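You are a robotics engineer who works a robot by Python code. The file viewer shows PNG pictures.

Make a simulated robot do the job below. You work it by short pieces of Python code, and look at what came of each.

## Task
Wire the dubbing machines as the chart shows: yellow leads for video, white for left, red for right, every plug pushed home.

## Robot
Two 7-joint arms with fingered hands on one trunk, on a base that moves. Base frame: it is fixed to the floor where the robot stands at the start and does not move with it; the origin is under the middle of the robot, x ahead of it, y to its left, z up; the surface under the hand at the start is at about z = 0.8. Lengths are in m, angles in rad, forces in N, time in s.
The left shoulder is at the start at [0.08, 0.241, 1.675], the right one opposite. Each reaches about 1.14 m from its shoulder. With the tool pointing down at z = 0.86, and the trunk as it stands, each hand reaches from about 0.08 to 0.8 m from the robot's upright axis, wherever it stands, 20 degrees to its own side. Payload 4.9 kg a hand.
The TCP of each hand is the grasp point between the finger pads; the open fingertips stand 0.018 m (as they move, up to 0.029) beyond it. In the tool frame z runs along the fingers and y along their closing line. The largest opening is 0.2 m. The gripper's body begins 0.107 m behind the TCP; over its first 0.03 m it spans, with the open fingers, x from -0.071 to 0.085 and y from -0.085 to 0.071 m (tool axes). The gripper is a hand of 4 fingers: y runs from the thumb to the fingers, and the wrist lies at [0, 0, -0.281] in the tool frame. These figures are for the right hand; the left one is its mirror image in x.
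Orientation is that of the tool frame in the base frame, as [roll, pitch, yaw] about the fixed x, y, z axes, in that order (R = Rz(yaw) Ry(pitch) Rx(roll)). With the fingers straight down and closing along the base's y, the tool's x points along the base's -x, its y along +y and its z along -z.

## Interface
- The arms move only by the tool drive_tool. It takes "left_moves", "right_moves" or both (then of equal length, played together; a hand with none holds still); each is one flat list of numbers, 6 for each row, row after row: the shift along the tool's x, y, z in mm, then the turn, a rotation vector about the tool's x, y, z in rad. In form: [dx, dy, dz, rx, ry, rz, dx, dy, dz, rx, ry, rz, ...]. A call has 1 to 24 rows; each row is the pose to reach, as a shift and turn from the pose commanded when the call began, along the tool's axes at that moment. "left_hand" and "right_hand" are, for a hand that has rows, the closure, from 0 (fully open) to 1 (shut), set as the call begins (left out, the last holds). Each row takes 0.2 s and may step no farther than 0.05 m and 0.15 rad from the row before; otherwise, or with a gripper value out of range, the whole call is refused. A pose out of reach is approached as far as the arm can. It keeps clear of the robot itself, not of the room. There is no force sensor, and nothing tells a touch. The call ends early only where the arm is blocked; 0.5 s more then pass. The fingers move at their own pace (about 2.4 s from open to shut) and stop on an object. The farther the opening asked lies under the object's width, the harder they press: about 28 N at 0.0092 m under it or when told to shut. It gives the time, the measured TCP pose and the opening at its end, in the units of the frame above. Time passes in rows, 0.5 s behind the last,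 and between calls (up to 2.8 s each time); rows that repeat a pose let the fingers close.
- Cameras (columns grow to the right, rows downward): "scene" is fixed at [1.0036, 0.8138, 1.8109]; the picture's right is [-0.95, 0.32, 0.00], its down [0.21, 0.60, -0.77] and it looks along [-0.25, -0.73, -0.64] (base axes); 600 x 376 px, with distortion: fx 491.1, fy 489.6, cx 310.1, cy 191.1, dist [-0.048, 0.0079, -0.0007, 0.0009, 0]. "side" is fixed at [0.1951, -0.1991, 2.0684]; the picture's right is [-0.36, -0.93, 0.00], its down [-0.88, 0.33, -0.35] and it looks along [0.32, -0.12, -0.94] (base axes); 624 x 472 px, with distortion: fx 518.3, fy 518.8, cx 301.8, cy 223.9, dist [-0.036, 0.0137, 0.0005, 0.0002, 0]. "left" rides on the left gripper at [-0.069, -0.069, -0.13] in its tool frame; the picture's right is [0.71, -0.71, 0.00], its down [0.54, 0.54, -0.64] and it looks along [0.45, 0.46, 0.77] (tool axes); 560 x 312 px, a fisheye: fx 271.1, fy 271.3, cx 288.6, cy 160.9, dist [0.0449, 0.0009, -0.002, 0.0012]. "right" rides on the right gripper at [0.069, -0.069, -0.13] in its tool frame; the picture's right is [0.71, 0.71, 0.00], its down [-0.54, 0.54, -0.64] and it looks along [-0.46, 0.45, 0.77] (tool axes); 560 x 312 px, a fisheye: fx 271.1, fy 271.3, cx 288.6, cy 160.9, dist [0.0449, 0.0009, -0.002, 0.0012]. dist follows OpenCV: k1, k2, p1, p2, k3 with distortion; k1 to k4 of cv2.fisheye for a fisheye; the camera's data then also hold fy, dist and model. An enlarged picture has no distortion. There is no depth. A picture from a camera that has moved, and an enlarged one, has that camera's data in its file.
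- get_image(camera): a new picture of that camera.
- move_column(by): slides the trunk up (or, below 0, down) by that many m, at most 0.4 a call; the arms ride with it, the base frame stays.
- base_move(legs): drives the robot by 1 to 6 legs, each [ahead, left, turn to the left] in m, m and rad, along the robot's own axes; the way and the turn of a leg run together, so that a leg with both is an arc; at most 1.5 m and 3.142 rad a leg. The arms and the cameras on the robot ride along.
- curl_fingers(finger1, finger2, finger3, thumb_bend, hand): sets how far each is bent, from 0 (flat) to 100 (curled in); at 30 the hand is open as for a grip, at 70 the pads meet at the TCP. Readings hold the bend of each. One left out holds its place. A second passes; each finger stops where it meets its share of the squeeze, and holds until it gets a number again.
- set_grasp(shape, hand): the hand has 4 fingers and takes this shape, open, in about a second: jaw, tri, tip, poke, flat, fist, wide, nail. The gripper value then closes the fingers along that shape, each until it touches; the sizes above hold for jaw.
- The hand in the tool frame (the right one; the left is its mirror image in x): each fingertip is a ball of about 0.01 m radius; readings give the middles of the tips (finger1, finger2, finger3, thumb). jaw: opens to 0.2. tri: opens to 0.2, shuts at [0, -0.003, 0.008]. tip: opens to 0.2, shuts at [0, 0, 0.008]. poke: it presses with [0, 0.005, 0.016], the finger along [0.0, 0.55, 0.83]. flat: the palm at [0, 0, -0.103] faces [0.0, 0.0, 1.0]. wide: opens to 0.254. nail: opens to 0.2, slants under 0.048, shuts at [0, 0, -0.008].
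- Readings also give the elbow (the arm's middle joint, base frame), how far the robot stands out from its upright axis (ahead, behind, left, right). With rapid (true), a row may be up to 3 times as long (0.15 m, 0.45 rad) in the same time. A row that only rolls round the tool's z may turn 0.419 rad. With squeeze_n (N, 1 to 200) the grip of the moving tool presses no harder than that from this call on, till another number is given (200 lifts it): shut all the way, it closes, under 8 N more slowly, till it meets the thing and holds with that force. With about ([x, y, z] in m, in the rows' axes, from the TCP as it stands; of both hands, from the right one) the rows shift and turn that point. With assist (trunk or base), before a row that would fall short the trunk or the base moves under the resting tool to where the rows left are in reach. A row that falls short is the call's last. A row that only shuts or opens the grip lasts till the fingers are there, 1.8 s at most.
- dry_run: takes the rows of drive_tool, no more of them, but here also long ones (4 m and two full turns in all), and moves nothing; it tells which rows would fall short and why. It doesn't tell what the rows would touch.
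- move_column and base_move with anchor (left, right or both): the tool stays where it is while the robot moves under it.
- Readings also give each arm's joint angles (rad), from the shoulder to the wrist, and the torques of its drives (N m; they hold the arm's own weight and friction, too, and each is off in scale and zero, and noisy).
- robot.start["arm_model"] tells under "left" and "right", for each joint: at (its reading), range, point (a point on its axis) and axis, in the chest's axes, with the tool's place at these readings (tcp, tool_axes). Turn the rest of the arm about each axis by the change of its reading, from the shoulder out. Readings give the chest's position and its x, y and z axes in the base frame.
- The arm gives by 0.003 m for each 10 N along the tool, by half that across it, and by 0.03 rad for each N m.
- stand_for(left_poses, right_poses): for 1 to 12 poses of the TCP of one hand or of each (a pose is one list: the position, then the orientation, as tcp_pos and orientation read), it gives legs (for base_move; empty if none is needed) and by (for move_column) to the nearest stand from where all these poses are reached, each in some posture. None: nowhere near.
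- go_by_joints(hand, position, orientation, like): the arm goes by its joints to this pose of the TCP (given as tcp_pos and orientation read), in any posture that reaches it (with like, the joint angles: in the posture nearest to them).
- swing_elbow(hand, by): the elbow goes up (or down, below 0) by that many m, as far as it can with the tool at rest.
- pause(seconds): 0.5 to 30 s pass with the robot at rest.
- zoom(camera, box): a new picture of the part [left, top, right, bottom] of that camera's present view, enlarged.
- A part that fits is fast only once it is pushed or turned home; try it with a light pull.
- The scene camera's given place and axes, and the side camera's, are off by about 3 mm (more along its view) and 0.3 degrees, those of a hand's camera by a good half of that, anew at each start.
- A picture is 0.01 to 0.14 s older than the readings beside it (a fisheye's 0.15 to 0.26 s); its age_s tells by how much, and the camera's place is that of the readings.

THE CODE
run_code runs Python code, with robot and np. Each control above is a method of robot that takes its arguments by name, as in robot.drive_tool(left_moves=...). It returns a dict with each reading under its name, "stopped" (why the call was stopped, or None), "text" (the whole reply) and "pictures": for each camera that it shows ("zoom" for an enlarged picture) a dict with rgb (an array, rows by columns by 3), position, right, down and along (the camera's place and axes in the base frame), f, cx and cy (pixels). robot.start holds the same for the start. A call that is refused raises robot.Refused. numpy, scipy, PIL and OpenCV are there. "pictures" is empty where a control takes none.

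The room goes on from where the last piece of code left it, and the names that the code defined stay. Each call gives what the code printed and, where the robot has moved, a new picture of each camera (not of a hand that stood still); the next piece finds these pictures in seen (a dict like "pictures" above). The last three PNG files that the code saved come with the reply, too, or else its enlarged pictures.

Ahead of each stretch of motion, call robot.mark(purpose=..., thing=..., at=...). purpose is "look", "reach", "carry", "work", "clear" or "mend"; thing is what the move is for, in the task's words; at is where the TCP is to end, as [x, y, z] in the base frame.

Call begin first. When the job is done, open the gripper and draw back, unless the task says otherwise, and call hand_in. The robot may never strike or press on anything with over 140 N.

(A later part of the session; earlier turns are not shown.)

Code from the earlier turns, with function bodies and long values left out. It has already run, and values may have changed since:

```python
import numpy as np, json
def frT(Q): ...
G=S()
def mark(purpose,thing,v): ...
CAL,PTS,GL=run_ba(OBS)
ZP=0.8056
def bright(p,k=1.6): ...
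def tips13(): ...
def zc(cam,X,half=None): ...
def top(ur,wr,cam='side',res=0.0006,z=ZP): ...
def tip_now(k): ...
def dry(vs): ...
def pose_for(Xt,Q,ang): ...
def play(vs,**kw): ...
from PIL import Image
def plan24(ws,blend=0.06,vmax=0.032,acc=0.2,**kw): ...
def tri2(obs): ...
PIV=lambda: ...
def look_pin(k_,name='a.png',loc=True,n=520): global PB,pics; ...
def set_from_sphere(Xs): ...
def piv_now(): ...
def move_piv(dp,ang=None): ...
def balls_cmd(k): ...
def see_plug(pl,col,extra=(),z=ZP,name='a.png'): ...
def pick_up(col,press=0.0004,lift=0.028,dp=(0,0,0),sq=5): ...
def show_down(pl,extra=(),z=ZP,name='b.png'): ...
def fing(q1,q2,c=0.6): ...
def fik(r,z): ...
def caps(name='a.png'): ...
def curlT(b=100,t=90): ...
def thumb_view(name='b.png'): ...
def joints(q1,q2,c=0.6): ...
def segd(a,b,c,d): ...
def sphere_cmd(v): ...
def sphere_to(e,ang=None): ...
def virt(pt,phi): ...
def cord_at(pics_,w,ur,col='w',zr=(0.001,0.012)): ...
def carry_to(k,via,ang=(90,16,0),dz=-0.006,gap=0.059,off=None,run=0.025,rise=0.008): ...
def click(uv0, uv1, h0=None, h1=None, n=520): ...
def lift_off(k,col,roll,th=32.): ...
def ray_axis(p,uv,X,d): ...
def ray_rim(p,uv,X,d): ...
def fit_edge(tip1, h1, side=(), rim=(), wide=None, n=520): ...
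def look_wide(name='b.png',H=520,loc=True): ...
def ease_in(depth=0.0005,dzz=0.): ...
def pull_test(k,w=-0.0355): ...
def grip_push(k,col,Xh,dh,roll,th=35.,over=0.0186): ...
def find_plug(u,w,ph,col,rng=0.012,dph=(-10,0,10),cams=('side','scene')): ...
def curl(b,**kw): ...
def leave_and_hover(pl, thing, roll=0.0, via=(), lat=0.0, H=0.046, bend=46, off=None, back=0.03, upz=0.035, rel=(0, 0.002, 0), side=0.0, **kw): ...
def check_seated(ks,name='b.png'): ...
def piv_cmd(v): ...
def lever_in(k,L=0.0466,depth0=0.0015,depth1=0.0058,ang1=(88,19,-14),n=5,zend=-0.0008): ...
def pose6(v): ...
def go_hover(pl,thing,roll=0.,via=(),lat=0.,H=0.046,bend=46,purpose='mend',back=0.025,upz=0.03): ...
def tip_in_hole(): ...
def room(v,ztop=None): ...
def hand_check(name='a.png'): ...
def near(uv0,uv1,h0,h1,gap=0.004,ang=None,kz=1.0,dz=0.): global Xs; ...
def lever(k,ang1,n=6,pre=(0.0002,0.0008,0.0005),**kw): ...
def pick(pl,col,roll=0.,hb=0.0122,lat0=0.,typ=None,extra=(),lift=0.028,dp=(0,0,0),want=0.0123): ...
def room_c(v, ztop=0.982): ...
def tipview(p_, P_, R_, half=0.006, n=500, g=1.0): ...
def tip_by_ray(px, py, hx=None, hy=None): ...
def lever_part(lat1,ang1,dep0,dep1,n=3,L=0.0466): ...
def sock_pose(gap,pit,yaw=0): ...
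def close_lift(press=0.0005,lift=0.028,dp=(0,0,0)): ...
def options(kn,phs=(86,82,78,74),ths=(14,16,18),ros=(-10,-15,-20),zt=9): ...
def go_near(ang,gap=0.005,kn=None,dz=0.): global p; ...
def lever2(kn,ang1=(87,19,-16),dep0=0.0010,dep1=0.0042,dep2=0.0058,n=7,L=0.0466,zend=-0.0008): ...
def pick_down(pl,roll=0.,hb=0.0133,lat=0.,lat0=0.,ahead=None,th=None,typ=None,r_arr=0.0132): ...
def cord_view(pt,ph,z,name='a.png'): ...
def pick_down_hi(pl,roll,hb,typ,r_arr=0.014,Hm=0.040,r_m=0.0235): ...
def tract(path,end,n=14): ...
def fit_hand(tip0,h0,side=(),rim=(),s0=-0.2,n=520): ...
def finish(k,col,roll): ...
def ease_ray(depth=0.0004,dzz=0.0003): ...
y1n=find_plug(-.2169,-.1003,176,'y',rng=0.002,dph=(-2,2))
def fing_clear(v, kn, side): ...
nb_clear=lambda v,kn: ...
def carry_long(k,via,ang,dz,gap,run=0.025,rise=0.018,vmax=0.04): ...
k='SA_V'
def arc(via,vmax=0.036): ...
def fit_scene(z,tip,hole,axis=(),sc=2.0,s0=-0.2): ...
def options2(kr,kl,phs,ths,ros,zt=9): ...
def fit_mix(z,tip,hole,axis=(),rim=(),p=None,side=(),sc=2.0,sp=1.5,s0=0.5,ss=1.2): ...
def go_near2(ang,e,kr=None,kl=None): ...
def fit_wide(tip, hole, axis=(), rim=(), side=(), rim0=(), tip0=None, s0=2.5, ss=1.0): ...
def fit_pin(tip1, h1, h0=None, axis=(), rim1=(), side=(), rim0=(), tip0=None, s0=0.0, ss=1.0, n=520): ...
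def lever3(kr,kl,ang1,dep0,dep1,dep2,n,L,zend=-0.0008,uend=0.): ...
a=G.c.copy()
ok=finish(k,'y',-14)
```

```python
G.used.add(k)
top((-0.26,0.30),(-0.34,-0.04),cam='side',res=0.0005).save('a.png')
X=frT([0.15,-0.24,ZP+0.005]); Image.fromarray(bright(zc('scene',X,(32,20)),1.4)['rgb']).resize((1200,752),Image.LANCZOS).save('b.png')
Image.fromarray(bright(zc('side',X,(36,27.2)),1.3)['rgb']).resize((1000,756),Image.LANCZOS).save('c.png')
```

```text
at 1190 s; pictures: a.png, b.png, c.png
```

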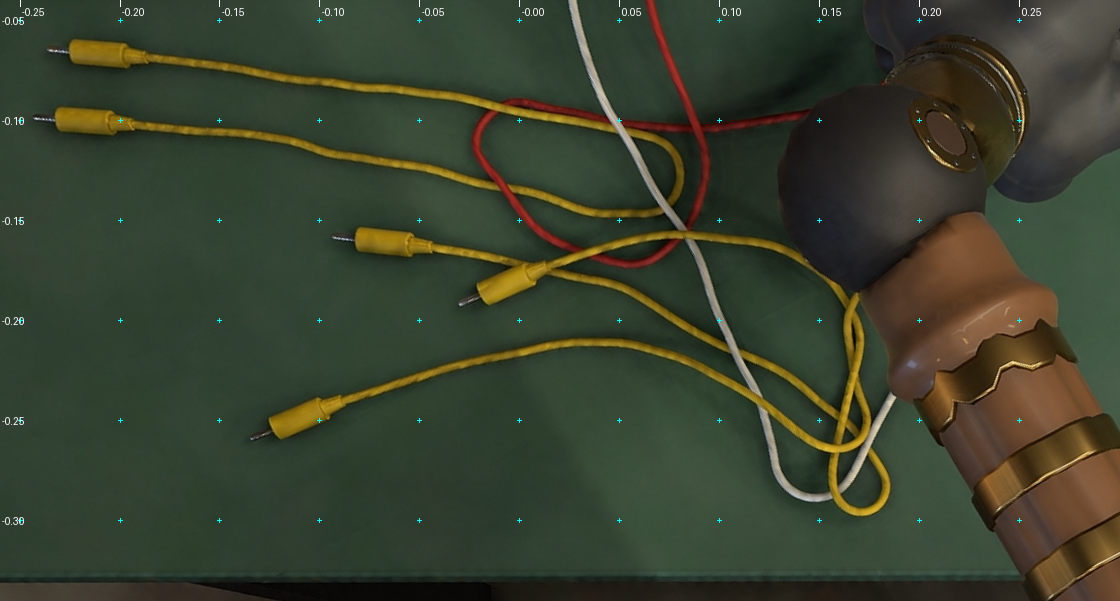

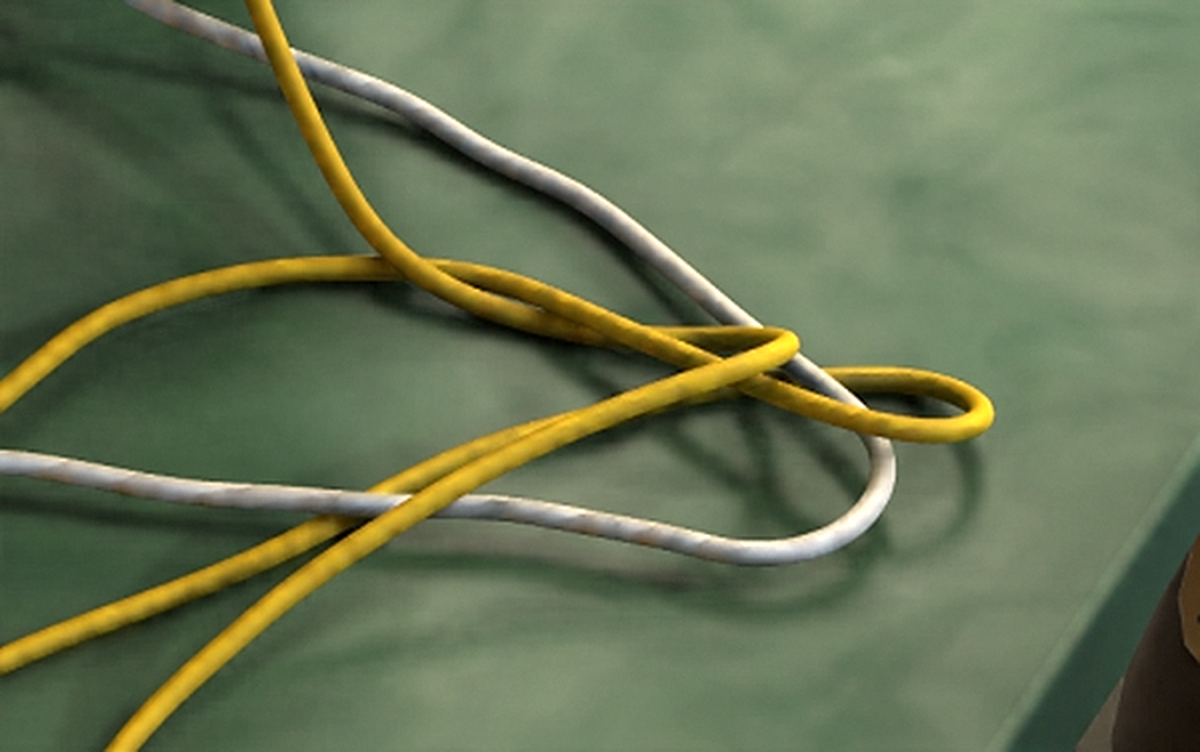

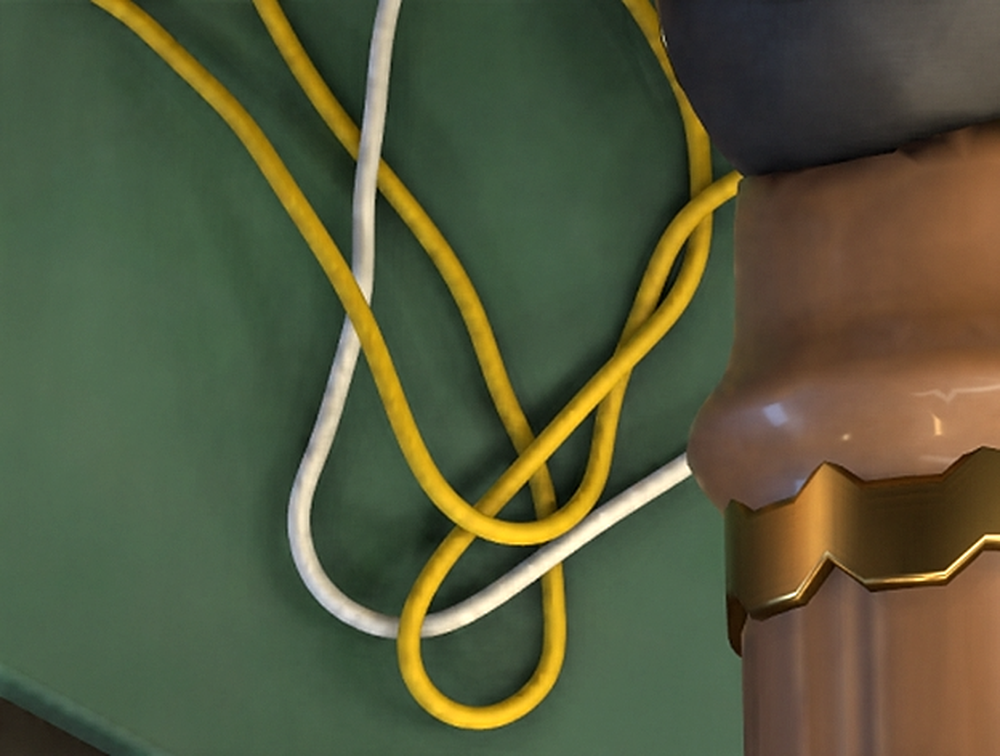

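```python
pl=find_plug(-.111,-.249,203,'y',rng=0.003,dph=(-3,3))
y3f=find_plug(-.067,-.160,176,'y',rng=0.003,dph=(-3,3))
leave_and_hover(pl,'yellow lead, second plug',roll=0,via=[[0.2,-0.17,0.92,112,18,-8],[0.0,-0.23,0.90,175,5,-2]],rel=(0,0.003,0.001))
pl=see_plug(pl,'y',extra=[(*y3f,'y'),(*y1n,'y')]); check_seated(['SA_V','SA_L'])
```

```text
[ -0.1101  -0.2489 202.2541] 0.68
[ -0.0675  -0.1608 173.9689] 0.64
t 1190.5  | cmd [ 0.285  -0.0287  0.8369] [ 90.  35. -14.] | m-c [ 2.7 -2.4 -1. ] | r,z,x,y [11.5  9.4  0.3  0.4] | F [-0.1 -1.4  2.3]
curl 46 t 1191.8  | cmd [ 0.285  -0.0287  0.8369] [ 90.  35. -14.] | m-c [ 2.8 -2.4 -0.7] | r,z,x,y [15.9  9.8 -0.2  0.4] | F [0.4 0.3 0. ]
t 1193.1  | cmd [ 0.285  -0.0617  0.8709] [ 90.  35. -14.] | m-c [ 3.1 -1.2 -0.7] | r,z,x,y [21.4  9.4  0.3 -0.2] | F [ 0.4  0.1 -0. ]
18 rows
every row is in reach
t 1197.2  | cmd [-0.0952 -0.2392  0.8371] [202.3   2.    0. ] | m-c [ 4.4 -1.9 -1.9] | r,z,x,y [68.7  8.5 -0.2  0.2] | F [-0.1  0.4  0.4]
[[0.0685, 0.0005, 0.0088], [0.0005, -0.0234, -0.0704], [-0.0689, -0.0002, 0.0082], [-0.0002, 0.0228, -0.0257]] [-1.48, -0.723, 1.004, 2.133, 0.604, -1.637, -0.436]
locate ['plug'] true-meas [-0.4 -1.3 -0.8] true-cmd [ 3.9 -3.2 -2.7] [ 0.26 -0.12 -0.27] res mm 0.1
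hand cam [ -0.11    -0.249  202.7216] 0.78 vs given [ 0.1 -0.1  0.5]
two cams [-0.1103 -0.249   0.8053] [202.6   0.1] [(np.float32(0.78), np.float32(0.69)), (np.float32(0.59), np.float32(0.54))]
at 1197 s; pictures: scene, right, side, a.png, b.png
```

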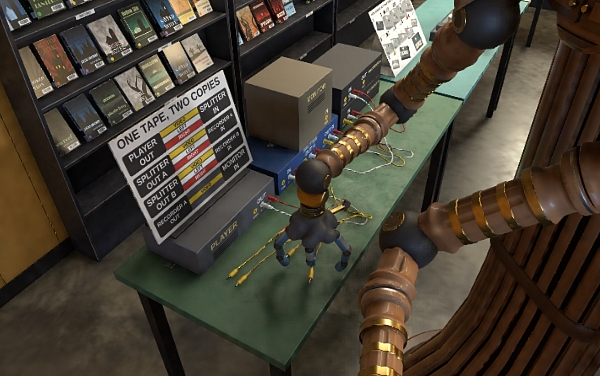

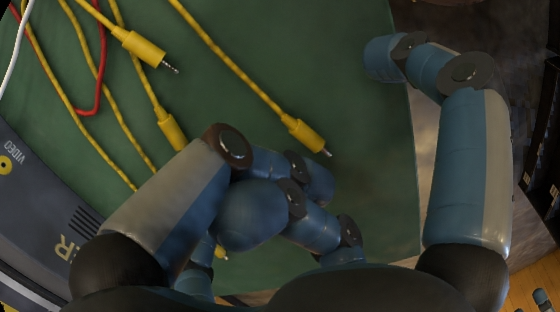

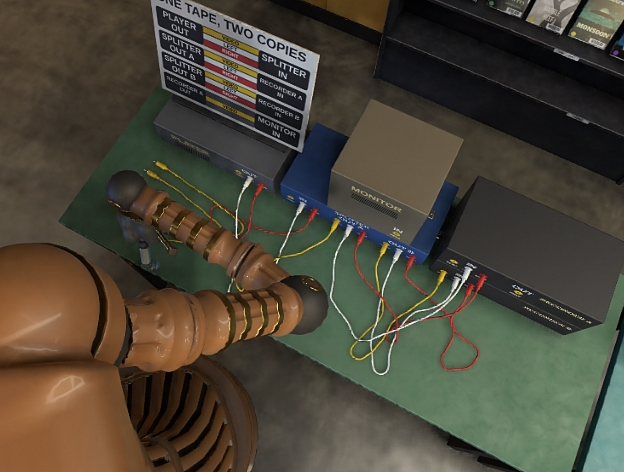

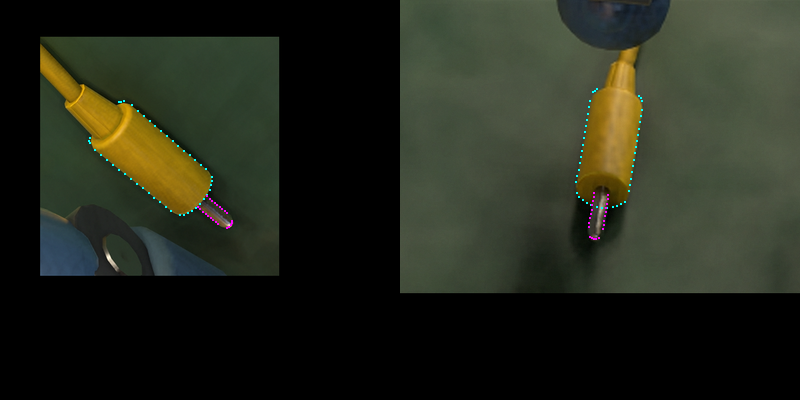

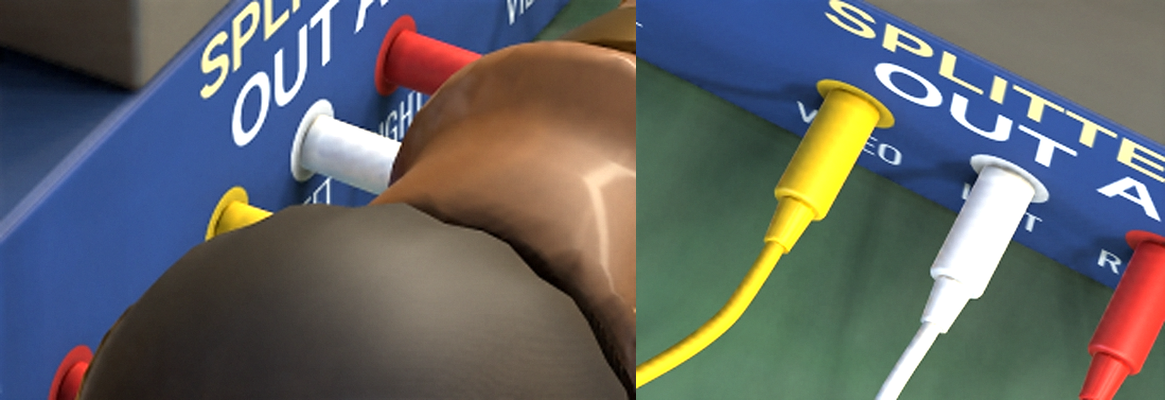

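```python
import inspect
top((-0.3,0.4),(-0.36,0.02),cam='side',res=0.0006).save('a.png')
```

```text
at 1197 s; pictures: a.png
```

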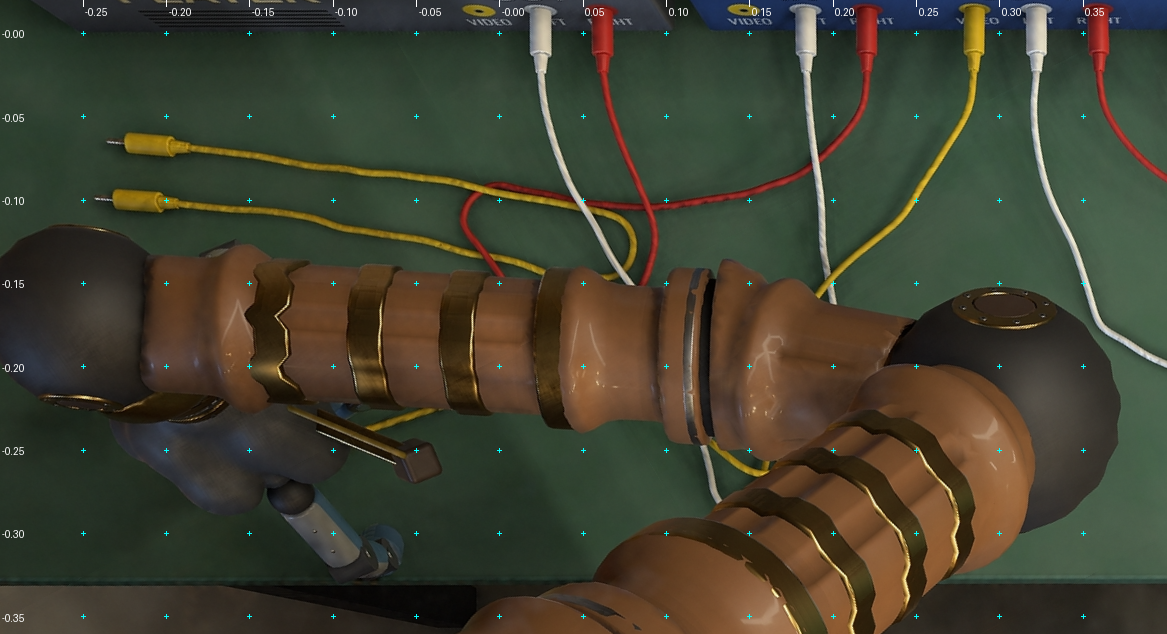

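```python
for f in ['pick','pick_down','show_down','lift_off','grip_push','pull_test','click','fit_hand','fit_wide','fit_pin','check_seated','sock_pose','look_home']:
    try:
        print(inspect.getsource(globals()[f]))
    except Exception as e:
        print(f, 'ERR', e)
top((-0.3,0.8),(-0.36,0.02),cam='scene',res=0.0009).save('a.png')
Image.fromarray(robot.get_image(camera='right')['pictures']['right']['rgb']).resize((1120,624)).save('b.png')
print(pl,G.c,G.t,y3f)
```

```text
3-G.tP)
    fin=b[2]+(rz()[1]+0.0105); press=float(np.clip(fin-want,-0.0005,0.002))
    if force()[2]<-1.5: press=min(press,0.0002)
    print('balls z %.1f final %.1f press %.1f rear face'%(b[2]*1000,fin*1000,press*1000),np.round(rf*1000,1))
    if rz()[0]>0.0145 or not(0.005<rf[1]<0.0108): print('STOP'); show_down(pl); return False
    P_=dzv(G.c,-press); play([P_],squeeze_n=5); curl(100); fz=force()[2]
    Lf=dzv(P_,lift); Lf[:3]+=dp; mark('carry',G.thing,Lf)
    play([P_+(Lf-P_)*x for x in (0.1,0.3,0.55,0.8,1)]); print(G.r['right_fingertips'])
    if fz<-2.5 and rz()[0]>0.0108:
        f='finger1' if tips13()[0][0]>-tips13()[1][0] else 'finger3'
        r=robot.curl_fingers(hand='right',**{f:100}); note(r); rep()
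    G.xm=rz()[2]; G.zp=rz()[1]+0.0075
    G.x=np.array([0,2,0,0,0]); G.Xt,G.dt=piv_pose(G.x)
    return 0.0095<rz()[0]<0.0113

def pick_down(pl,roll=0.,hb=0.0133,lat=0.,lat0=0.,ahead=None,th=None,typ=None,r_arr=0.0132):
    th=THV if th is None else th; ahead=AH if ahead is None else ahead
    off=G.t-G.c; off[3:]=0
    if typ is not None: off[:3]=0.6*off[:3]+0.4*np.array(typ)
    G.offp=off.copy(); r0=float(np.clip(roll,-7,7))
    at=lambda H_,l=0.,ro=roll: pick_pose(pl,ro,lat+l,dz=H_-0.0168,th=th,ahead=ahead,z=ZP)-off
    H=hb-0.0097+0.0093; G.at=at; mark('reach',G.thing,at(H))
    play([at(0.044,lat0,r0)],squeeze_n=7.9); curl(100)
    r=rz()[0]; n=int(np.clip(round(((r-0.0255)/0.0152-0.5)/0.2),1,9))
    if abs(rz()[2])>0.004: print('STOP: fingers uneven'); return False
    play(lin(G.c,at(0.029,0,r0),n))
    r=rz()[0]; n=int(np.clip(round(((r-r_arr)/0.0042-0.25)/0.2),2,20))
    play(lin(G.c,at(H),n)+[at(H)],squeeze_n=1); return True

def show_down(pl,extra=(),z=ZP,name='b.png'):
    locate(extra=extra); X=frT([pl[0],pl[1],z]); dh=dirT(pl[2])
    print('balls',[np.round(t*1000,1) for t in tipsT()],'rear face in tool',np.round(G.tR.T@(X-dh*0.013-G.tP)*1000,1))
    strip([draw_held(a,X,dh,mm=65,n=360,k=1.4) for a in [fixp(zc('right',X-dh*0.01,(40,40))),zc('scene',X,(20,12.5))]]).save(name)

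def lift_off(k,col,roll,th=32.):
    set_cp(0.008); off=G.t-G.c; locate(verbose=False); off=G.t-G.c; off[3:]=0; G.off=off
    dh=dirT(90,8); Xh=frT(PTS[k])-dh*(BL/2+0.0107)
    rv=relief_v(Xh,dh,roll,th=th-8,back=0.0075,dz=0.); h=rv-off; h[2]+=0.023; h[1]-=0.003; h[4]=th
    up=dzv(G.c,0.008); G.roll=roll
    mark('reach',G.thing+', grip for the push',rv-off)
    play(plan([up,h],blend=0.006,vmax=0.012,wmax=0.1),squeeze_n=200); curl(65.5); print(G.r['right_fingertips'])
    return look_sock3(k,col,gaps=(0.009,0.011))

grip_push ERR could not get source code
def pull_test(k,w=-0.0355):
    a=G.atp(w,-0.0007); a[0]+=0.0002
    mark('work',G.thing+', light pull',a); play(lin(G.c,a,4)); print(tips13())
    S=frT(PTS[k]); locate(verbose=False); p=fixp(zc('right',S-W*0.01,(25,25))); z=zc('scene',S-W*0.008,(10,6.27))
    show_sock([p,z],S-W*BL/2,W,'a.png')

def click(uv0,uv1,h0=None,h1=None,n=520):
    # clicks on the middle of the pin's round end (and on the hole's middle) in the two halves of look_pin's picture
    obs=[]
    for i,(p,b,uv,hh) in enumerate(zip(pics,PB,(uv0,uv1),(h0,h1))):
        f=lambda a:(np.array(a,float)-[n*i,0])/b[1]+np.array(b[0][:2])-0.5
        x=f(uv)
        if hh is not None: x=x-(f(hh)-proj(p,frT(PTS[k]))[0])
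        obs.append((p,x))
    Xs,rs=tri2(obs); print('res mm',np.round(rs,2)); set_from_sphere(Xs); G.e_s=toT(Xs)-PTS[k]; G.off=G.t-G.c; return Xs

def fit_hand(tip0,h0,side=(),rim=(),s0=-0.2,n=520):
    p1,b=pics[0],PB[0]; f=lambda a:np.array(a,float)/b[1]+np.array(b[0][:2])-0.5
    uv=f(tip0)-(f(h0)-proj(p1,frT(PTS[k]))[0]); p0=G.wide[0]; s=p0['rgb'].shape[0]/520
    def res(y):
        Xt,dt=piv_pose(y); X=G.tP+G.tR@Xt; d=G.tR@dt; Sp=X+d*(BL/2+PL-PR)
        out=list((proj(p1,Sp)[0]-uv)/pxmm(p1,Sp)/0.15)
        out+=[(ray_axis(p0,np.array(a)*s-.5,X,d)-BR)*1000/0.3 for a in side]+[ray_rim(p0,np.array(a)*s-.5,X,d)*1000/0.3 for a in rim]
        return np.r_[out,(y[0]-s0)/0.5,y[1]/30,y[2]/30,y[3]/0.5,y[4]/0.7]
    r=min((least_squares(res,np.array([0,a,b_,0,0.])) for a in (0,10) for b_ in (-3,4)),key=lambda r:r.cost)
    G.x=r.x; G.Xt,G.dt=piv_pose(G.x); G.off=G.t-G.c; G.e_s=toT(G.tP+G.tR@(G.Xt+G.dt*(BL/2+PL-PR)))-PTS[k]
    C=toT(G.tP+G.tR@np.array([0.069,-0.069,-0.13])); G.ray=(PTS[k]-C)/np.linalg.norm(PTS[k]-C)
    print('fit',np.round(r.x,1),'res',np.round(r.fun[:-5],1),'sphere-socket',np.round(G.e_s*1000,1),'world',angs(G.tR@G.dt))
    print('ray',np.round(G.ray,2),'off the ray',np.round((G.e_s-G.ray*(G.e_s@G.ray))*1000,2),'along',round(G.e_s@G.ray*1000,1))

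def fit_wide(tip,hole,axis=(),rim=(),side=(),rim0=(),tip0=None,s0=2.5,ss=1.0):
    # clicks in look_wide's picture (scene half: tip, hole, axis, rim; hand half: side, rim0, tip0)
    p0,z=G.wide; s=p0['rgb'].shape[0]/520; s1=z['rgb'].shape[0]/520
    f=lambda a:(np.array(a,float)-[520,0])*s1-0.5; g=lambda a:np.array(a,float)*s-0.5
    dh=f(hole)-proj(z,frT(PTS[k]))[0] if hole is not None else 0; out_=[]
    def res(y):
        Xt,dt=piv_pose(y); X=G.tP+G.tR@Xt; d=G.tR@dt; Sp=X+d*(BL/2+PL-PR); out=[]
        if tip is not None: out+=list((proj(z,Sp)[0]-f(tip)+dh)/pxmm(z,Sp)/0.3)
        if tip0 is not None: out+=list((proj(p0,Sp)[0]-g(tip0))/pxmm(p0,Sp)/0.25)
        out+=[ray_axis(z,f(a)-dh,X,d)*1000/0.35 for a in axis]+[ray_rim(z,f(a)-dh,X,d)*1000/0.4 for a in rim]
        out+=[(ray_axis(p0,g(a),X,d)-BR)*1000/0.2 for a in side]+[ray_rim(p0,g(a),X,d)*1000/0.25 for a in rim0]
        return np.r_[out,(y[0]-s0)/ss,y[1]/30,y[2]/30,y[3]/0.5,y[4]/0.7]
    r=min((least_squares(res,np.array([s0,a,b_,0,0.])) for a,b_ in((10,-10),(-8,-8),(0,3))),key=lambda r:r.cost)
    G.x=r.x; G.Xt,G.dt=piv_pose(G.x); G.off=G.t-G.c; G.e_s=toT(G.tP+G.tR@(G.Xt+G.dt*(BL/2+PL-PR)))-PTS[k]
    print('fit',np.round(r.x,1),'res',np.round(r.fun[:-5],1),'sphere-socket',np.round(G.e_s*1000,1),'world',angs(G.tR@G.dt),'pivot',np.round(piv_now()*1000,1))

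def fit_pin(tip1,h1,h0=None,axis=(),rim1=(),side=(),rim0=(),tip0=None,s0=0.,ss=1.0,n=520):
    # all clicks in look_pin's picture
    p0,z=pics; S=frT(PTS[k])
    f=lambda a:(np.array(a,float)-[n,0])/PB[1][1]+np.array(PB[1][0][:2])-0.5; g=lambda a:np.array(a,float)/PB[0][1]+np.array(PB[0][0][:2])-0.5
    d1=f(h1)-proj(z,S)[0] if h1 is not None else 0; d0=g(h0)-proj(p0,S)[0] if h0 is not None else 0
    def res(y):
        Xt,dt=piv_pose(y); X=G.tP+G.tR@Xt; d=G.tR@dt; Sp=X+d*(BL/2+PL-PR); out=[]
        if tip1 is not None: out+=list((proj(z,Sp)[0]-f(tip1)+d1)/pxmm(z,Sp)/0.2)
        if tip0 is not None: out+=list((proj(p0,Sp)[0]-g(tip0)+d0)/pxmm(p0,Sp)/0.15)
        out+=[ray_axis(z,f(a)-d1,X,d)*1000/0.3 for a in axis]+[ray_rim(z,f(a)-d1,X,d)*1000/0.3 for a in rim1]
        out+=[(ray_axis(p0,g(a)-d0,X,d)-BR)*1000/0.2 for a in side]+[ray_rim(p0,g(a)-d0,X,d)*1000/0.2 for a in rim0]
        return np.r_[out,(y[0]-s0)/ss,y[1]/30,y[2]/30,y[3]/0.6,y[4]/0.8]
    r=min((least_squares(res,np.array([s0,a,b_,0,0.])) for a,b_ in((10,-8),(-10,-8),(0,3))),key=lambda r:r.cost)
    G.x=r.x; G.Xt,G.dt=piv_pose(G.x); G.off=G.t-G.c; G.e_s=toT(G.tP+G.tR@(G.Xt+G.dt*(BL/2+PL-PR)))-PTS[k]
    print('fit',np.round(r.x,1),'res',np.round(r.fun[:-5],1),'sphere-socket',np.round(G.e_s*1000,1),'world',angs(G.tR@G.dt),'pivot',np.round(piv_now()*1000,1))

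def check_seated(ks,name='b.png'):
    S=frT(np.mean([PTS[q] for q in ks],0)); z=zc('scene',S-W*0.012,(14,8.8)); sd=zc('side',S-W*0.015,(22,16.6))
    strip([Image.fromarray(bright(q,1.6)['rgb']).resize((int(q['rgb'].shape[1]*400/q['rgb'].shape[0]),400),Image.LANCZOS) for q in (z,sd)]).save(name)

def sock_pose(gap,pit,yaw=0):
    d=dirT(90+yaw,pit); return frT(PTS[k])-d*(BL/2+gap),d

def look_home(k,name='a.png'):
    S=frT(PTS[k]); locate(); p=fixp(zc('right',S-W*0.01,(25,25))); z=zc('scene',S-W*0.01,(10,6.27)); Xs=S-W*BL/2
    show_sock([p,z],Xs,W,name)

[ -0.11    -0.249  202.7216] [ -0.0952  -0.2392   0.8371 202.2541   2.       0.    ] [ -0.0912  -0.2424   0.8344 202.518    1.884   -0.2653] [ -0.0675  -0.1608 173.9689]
at 1197 s; pictures: a.png, b.png
```

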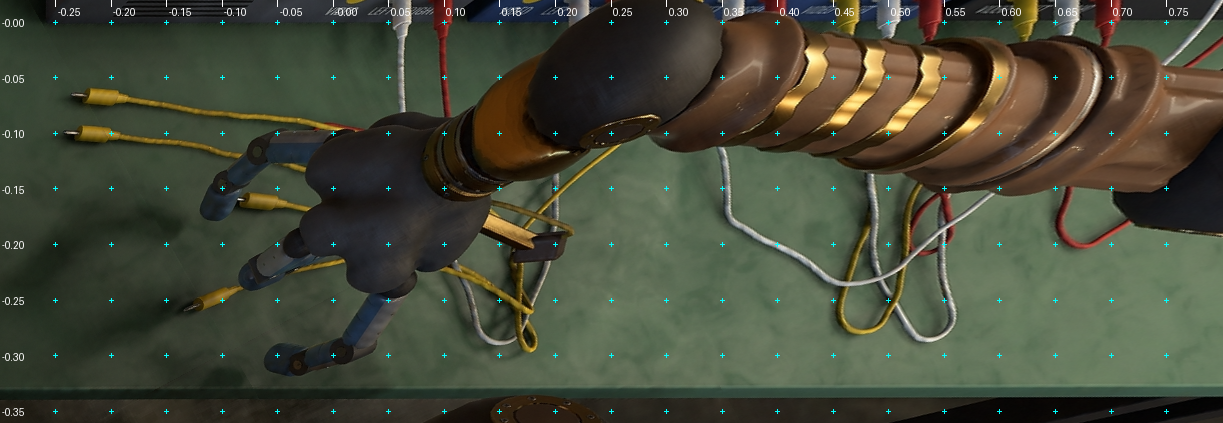

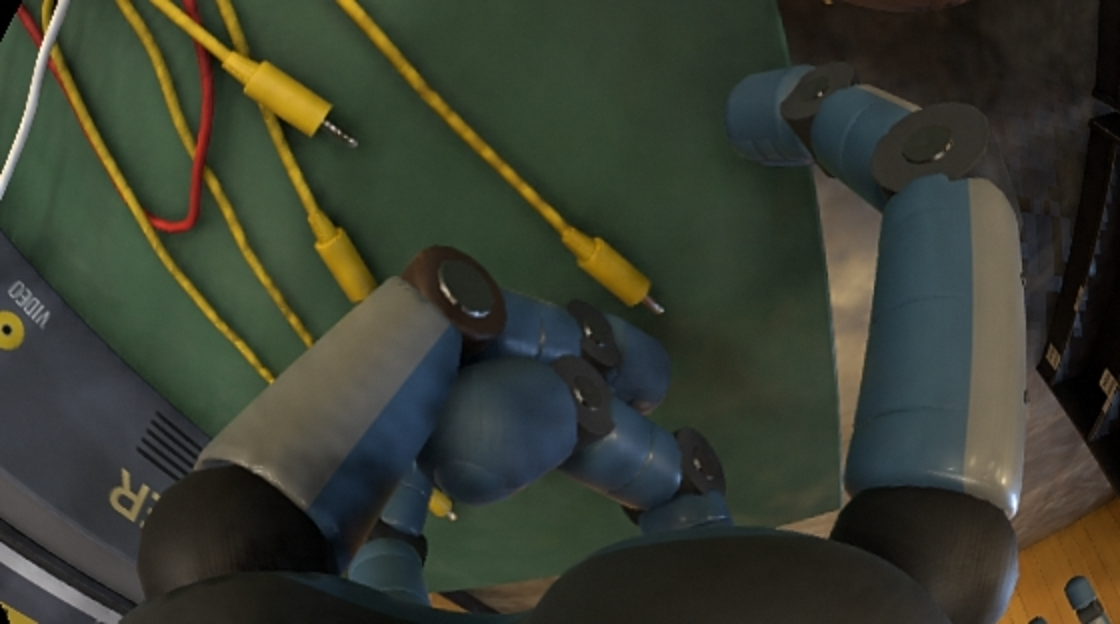

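```python
k='RA_V'; G.ztop=0.984
ok=pick(pl,'y',roll=0,typ=[0.0036,-0.0028,-0.0019],extra=[(*y3f,'y')]); print(ok)
look_wide()
```

```text
t 1197.8  | cmd [-0.095  -0.2381  0.8367] [202.7   2.    0. ] | m-c [ 4.5 -2.1 -1. ] | r,z,x,y [68.7  8.5 -0.2  0.2] | F [-0.3 -0.2  0.4]
curl 100 t 1199.1  | cmd [-0.095  -0.2381  0.8367] [202.7   2.    0. ] | m-c [ 4.5 -2.1 -1. ] | r,z,x,y [52.2  6.6  0.3  0. ] | F [ 0.1  0.1 -0.1]
t 1200.8  | cmd [-0.095  -0.2381  0.8217] [202.7   2.    0. ] | m-c [ 4.  -1.4 -2.7] | r,z,x,y [26.6 -2.  -0.8  0.1] | F [0.1 0.2 0.2]
t 1204.5  | cmd [-0.095  -0.2381  0.8045] [202.7   2.    0. ] | m-c [ 4.5 -2.1 -0.7] | r,z,x,y [ 11.2 -10.    0.3  -0.3] | F [0.2 0.3 0.5]
locate ['plug'] true-meas [-1.  -1.5 -0.7] true-cmd [ 3.5 -3.6 -1.4] [ 0.26 -0.07 -0.16] res mm 0.1
balls z 13.4 final 13.9 press 1.6 rear face [-0.5  7.  -2.3]
t 1205.2  | cmd [-0.095  -0.2381  0.8028] [202.7   2.    0. ] | m-c [ 2.  -1.8 -0.7] | r,z,x,y [ 10.2 -10.5   0.8   0. ] | F [-0.4 -0.3 -0.7]
curl 100 t 1206.1  | cmd [-0.095  -0.2381  0.8028] [202.7   2.    0. ] | m-c [ 2.  -1.8 -0.3] | r,z,x,y [  9.6 -10.2   0.2  -0.2] | F [-0.6 -0.5 -2.3]
t 1207.6  | cmd [-0.095  -0.2381  0.8308] [202.7   2.    0. ] | m-c [ 1.1 -1.7 -2.1] | r,z,x,y [10.5 -9.6  0.5  0.6] | F [ 0.   0.  -0.5]
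[[0.011, 0.0008, -0.0099], [0.0004, -0.0213, -0.0749], [-0.0099, 0.0003, -0.0094], [0.0004, 0.0239, -0.0262]]
True
locate [] true-meas [0. 0. 0.] true-cmd [ 1.1 -1.7 -2.1] [ 0.26 -0.02 -0.11] res mm None
at 1208 s; pictures: scene, right, side, b.png
```

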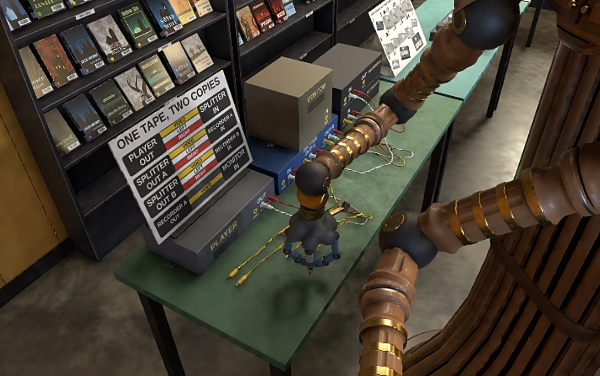

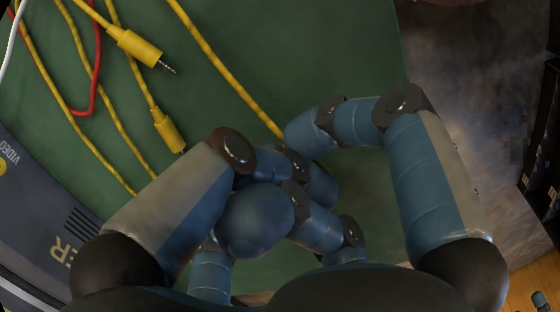

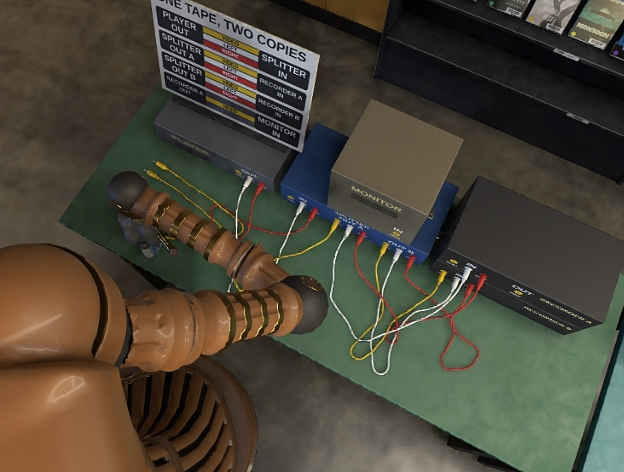

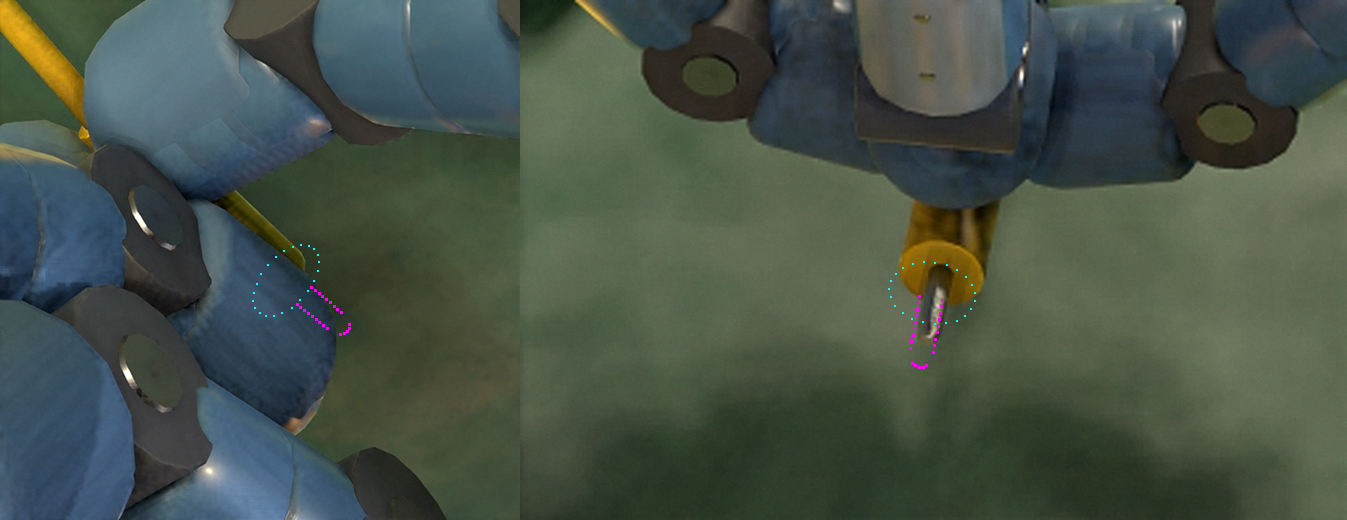

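```python
arc([[-0.10,-0.25,0.87,180,6,0],[-0.03,-0.24,0.95,135,12,-2],[0.12,-0.23,1.02,100,14,-3],[0.33,-0.24,0.97,85,14,-4]])
top((-0.3,0.8),(-0.36,0.02),cam='scene',res=0.0009).save('a.png')
top((-0.3,0.8),(-0.36,0.02),cam='side',res=0.0009).save('b.png')
```

```text
24 rows
right hand would fall short: row 13, 14, 15, 16, 17, 18, 19, 20, 21, 22, 23, 24 (row 13: joint 4 at its end (1 is at the shoulder); short by 0.03 m and 0.122 rad; another posture of the arm reaches the last pose; with assist the robot looks for a place from which the rows are in reach)
at 1208 s; pictures: scene, side, a.png, b.png
```

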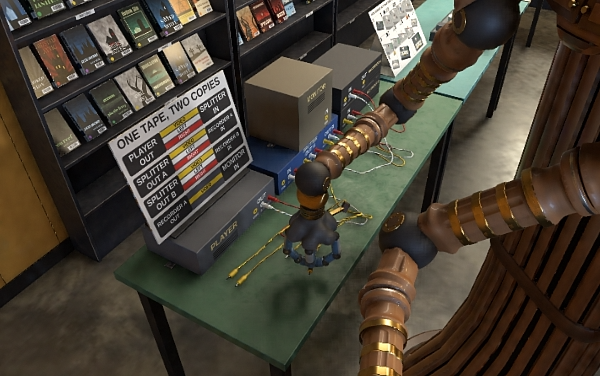

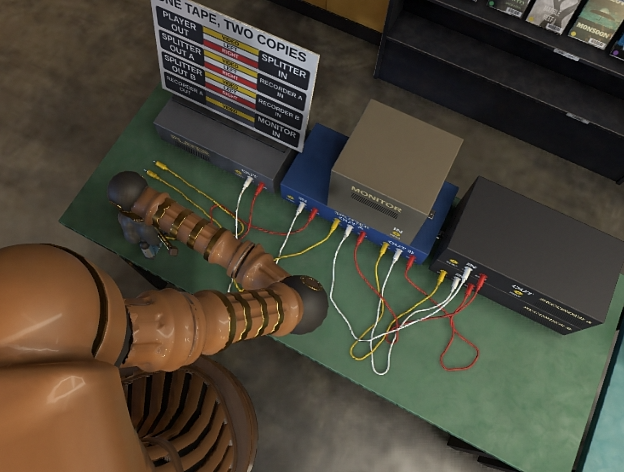

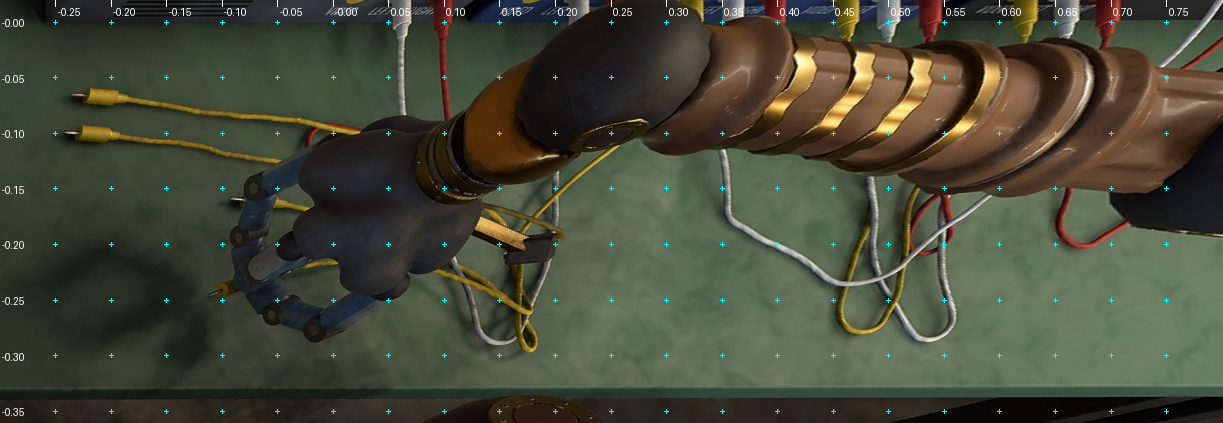

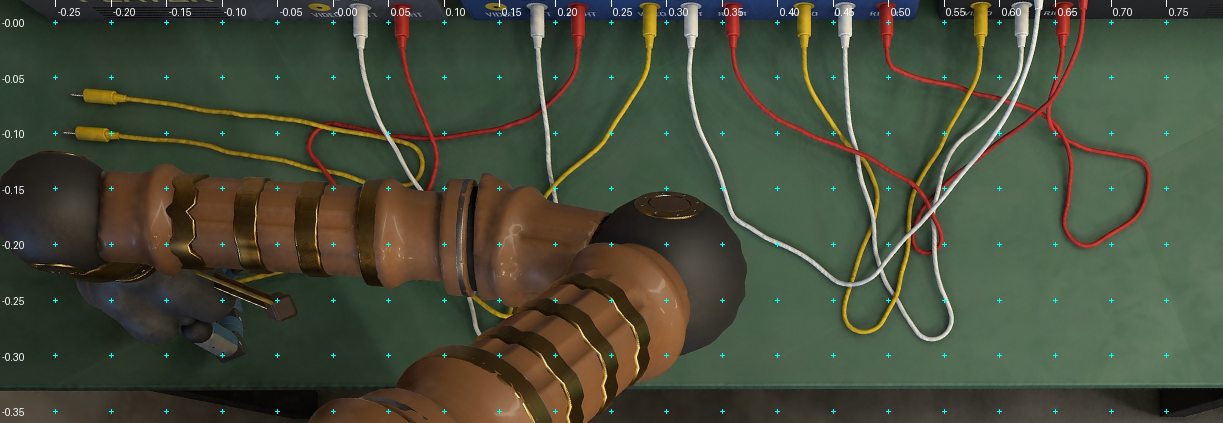

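```python
for via in ([[-0.10,-0.25,0.87,180,6,0],[-0.03,-0.22,0.93,135,10,-2],[0.12,-0.19,0.96,100,10,-3],[0.33,-0.20,0.94,85,12,-4]],
            [[-0.10,-0.25,0.87,180,6,0],[-0.03,-0.22,0.92,135,8,-2],[0.12,-0.18,0.94,100,6,-3],[0.33,-0.18,0.93,85,8,-4]],
            [[-0.10,-0.25,0.87,180,6,0],[-0.03,-0.22,0.95,135,8,-2],[0.12,-0.17,0.99,100,6,-3],[0.33,-0.17,0.97,85,8,-4]]):
    vs=plan24([np.array(v,float) for v in via],blend=0.08,vmax=0.036,acc=0.2,wmax=0.14); print(len(vs),dry(vs))
print(G.r['right_joint angles']); Image.new('RGB',(8,8)).save('a.png')
```

```text
every row is in reach
23 True
every row is in reach
23 True
every row is in reach
24 True
[-1.482, -0.724, 1.0, 2.122, 0.604, -1.625, -0.445]
at 1208 s; pictures: scene, side, a.png
```

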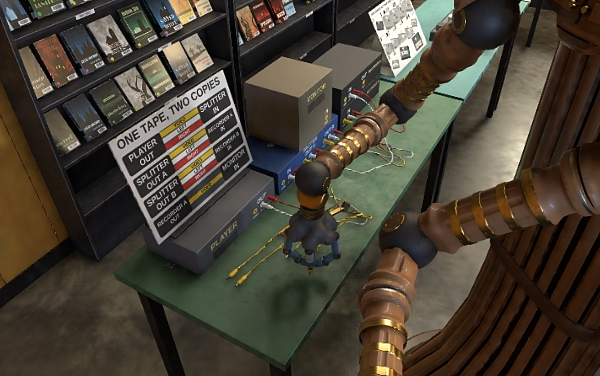

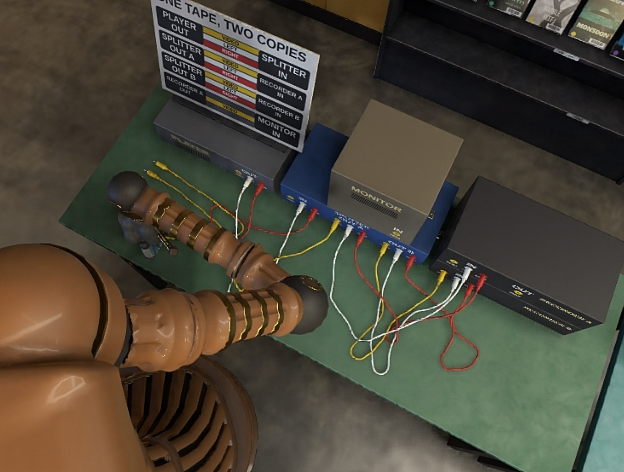

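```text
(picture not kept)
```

```python
arc([[-0.10,-0.25,0.87,180,6,0],[-0.03,-0.22,0.95,135,8,-2],[0.12,-0.17,0.99,100,6,-3],[0.36,-0.18,0.965,82,8,-4]])
top((-0.3,0.8),(-0.36,0.02),cam='scene',res=0.0009).save('a.png')
top((-0.3,0.8),(-0.36,0.02),cam='side',res=0.0009).save('b.png')
```

```text
24 rows
every row is in reach
t 1212.8  | cmd [ 0.36  -0.18   0.965] [82.  8. -4.] | m-c [ 4.  -2.1 -1.4] | r,z,x,y [10.5 -9.6  0.5  0.6] | F [ 0.2 -0.4  0.3]
([0.011, 0.0008, -0.0099], [-0.0099, 0.0003, -0.0094]) [-0.332, -0.953, 1.162, 2.375, 0.723, -1.688, 0.579]
at 1213 s; pictures: scene, right, side, a.png, b.png
```

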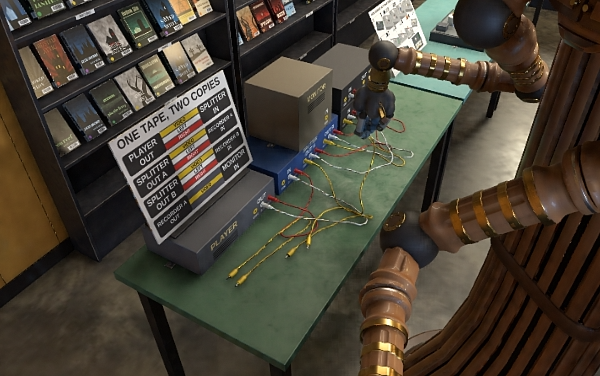

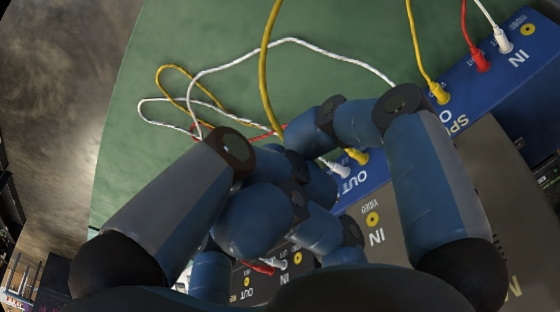

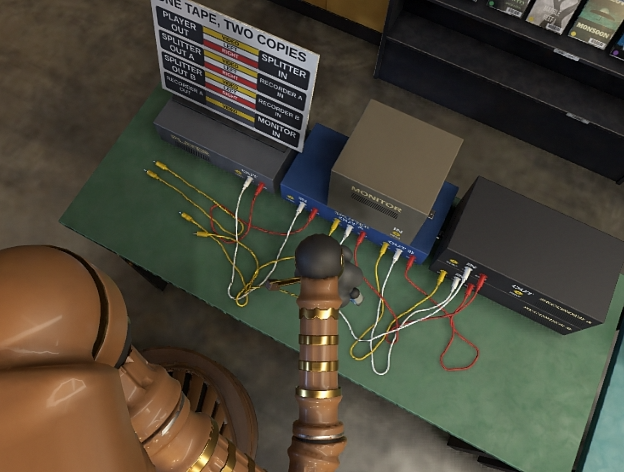

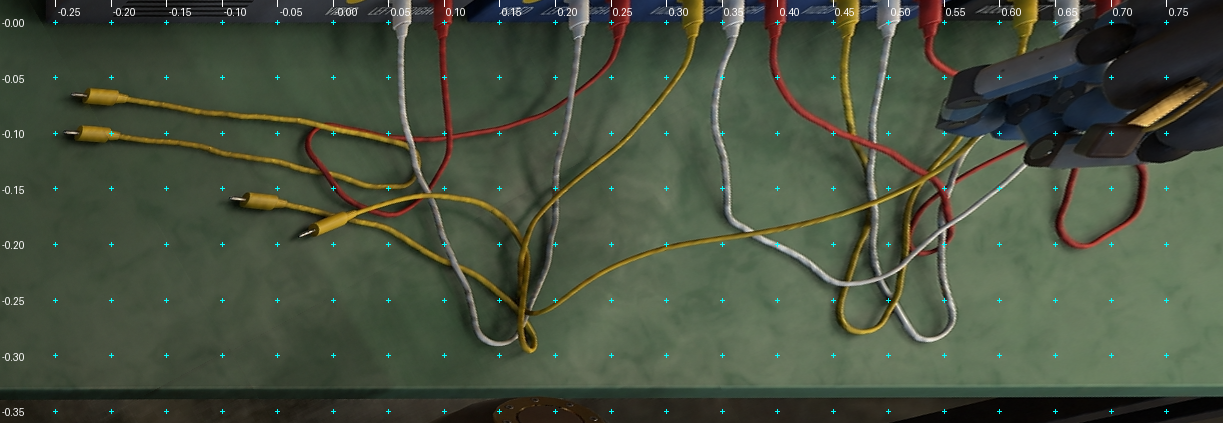

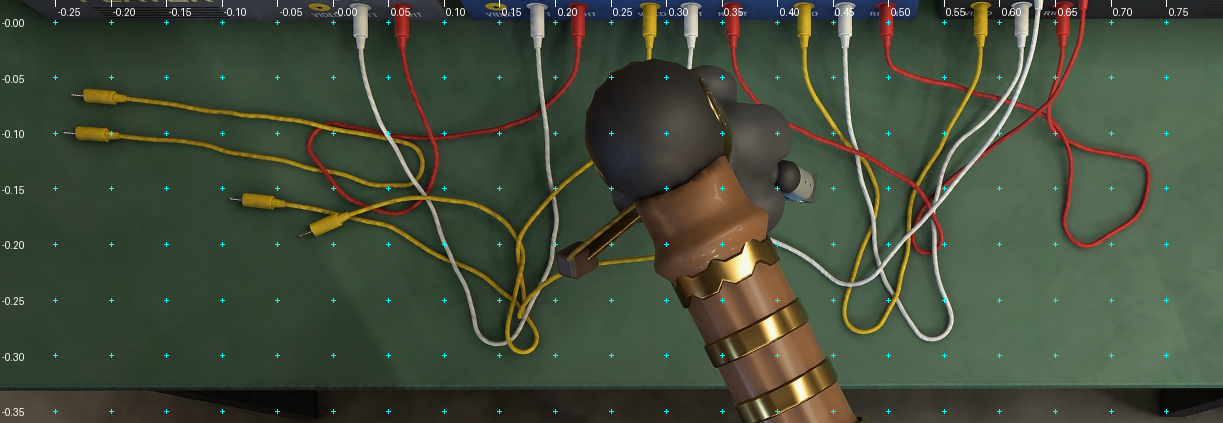

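```python
X=frT([0.17,-0.235,0.805])
a=zc('side',X,(50,37.8)); b=zc('scene',X,(45,28.2))
Image.fromarray(bright(a,1.5)['rgb']).resize((1100,832),Image.LANCZOS).save('a.png'); Image.fromarray(bright(b,1.4)['rgb']).resize((1200,752),Image.LANCZOS).save('b.png')
```

```text
at 1213 s; pictures: a.png, b.png
```

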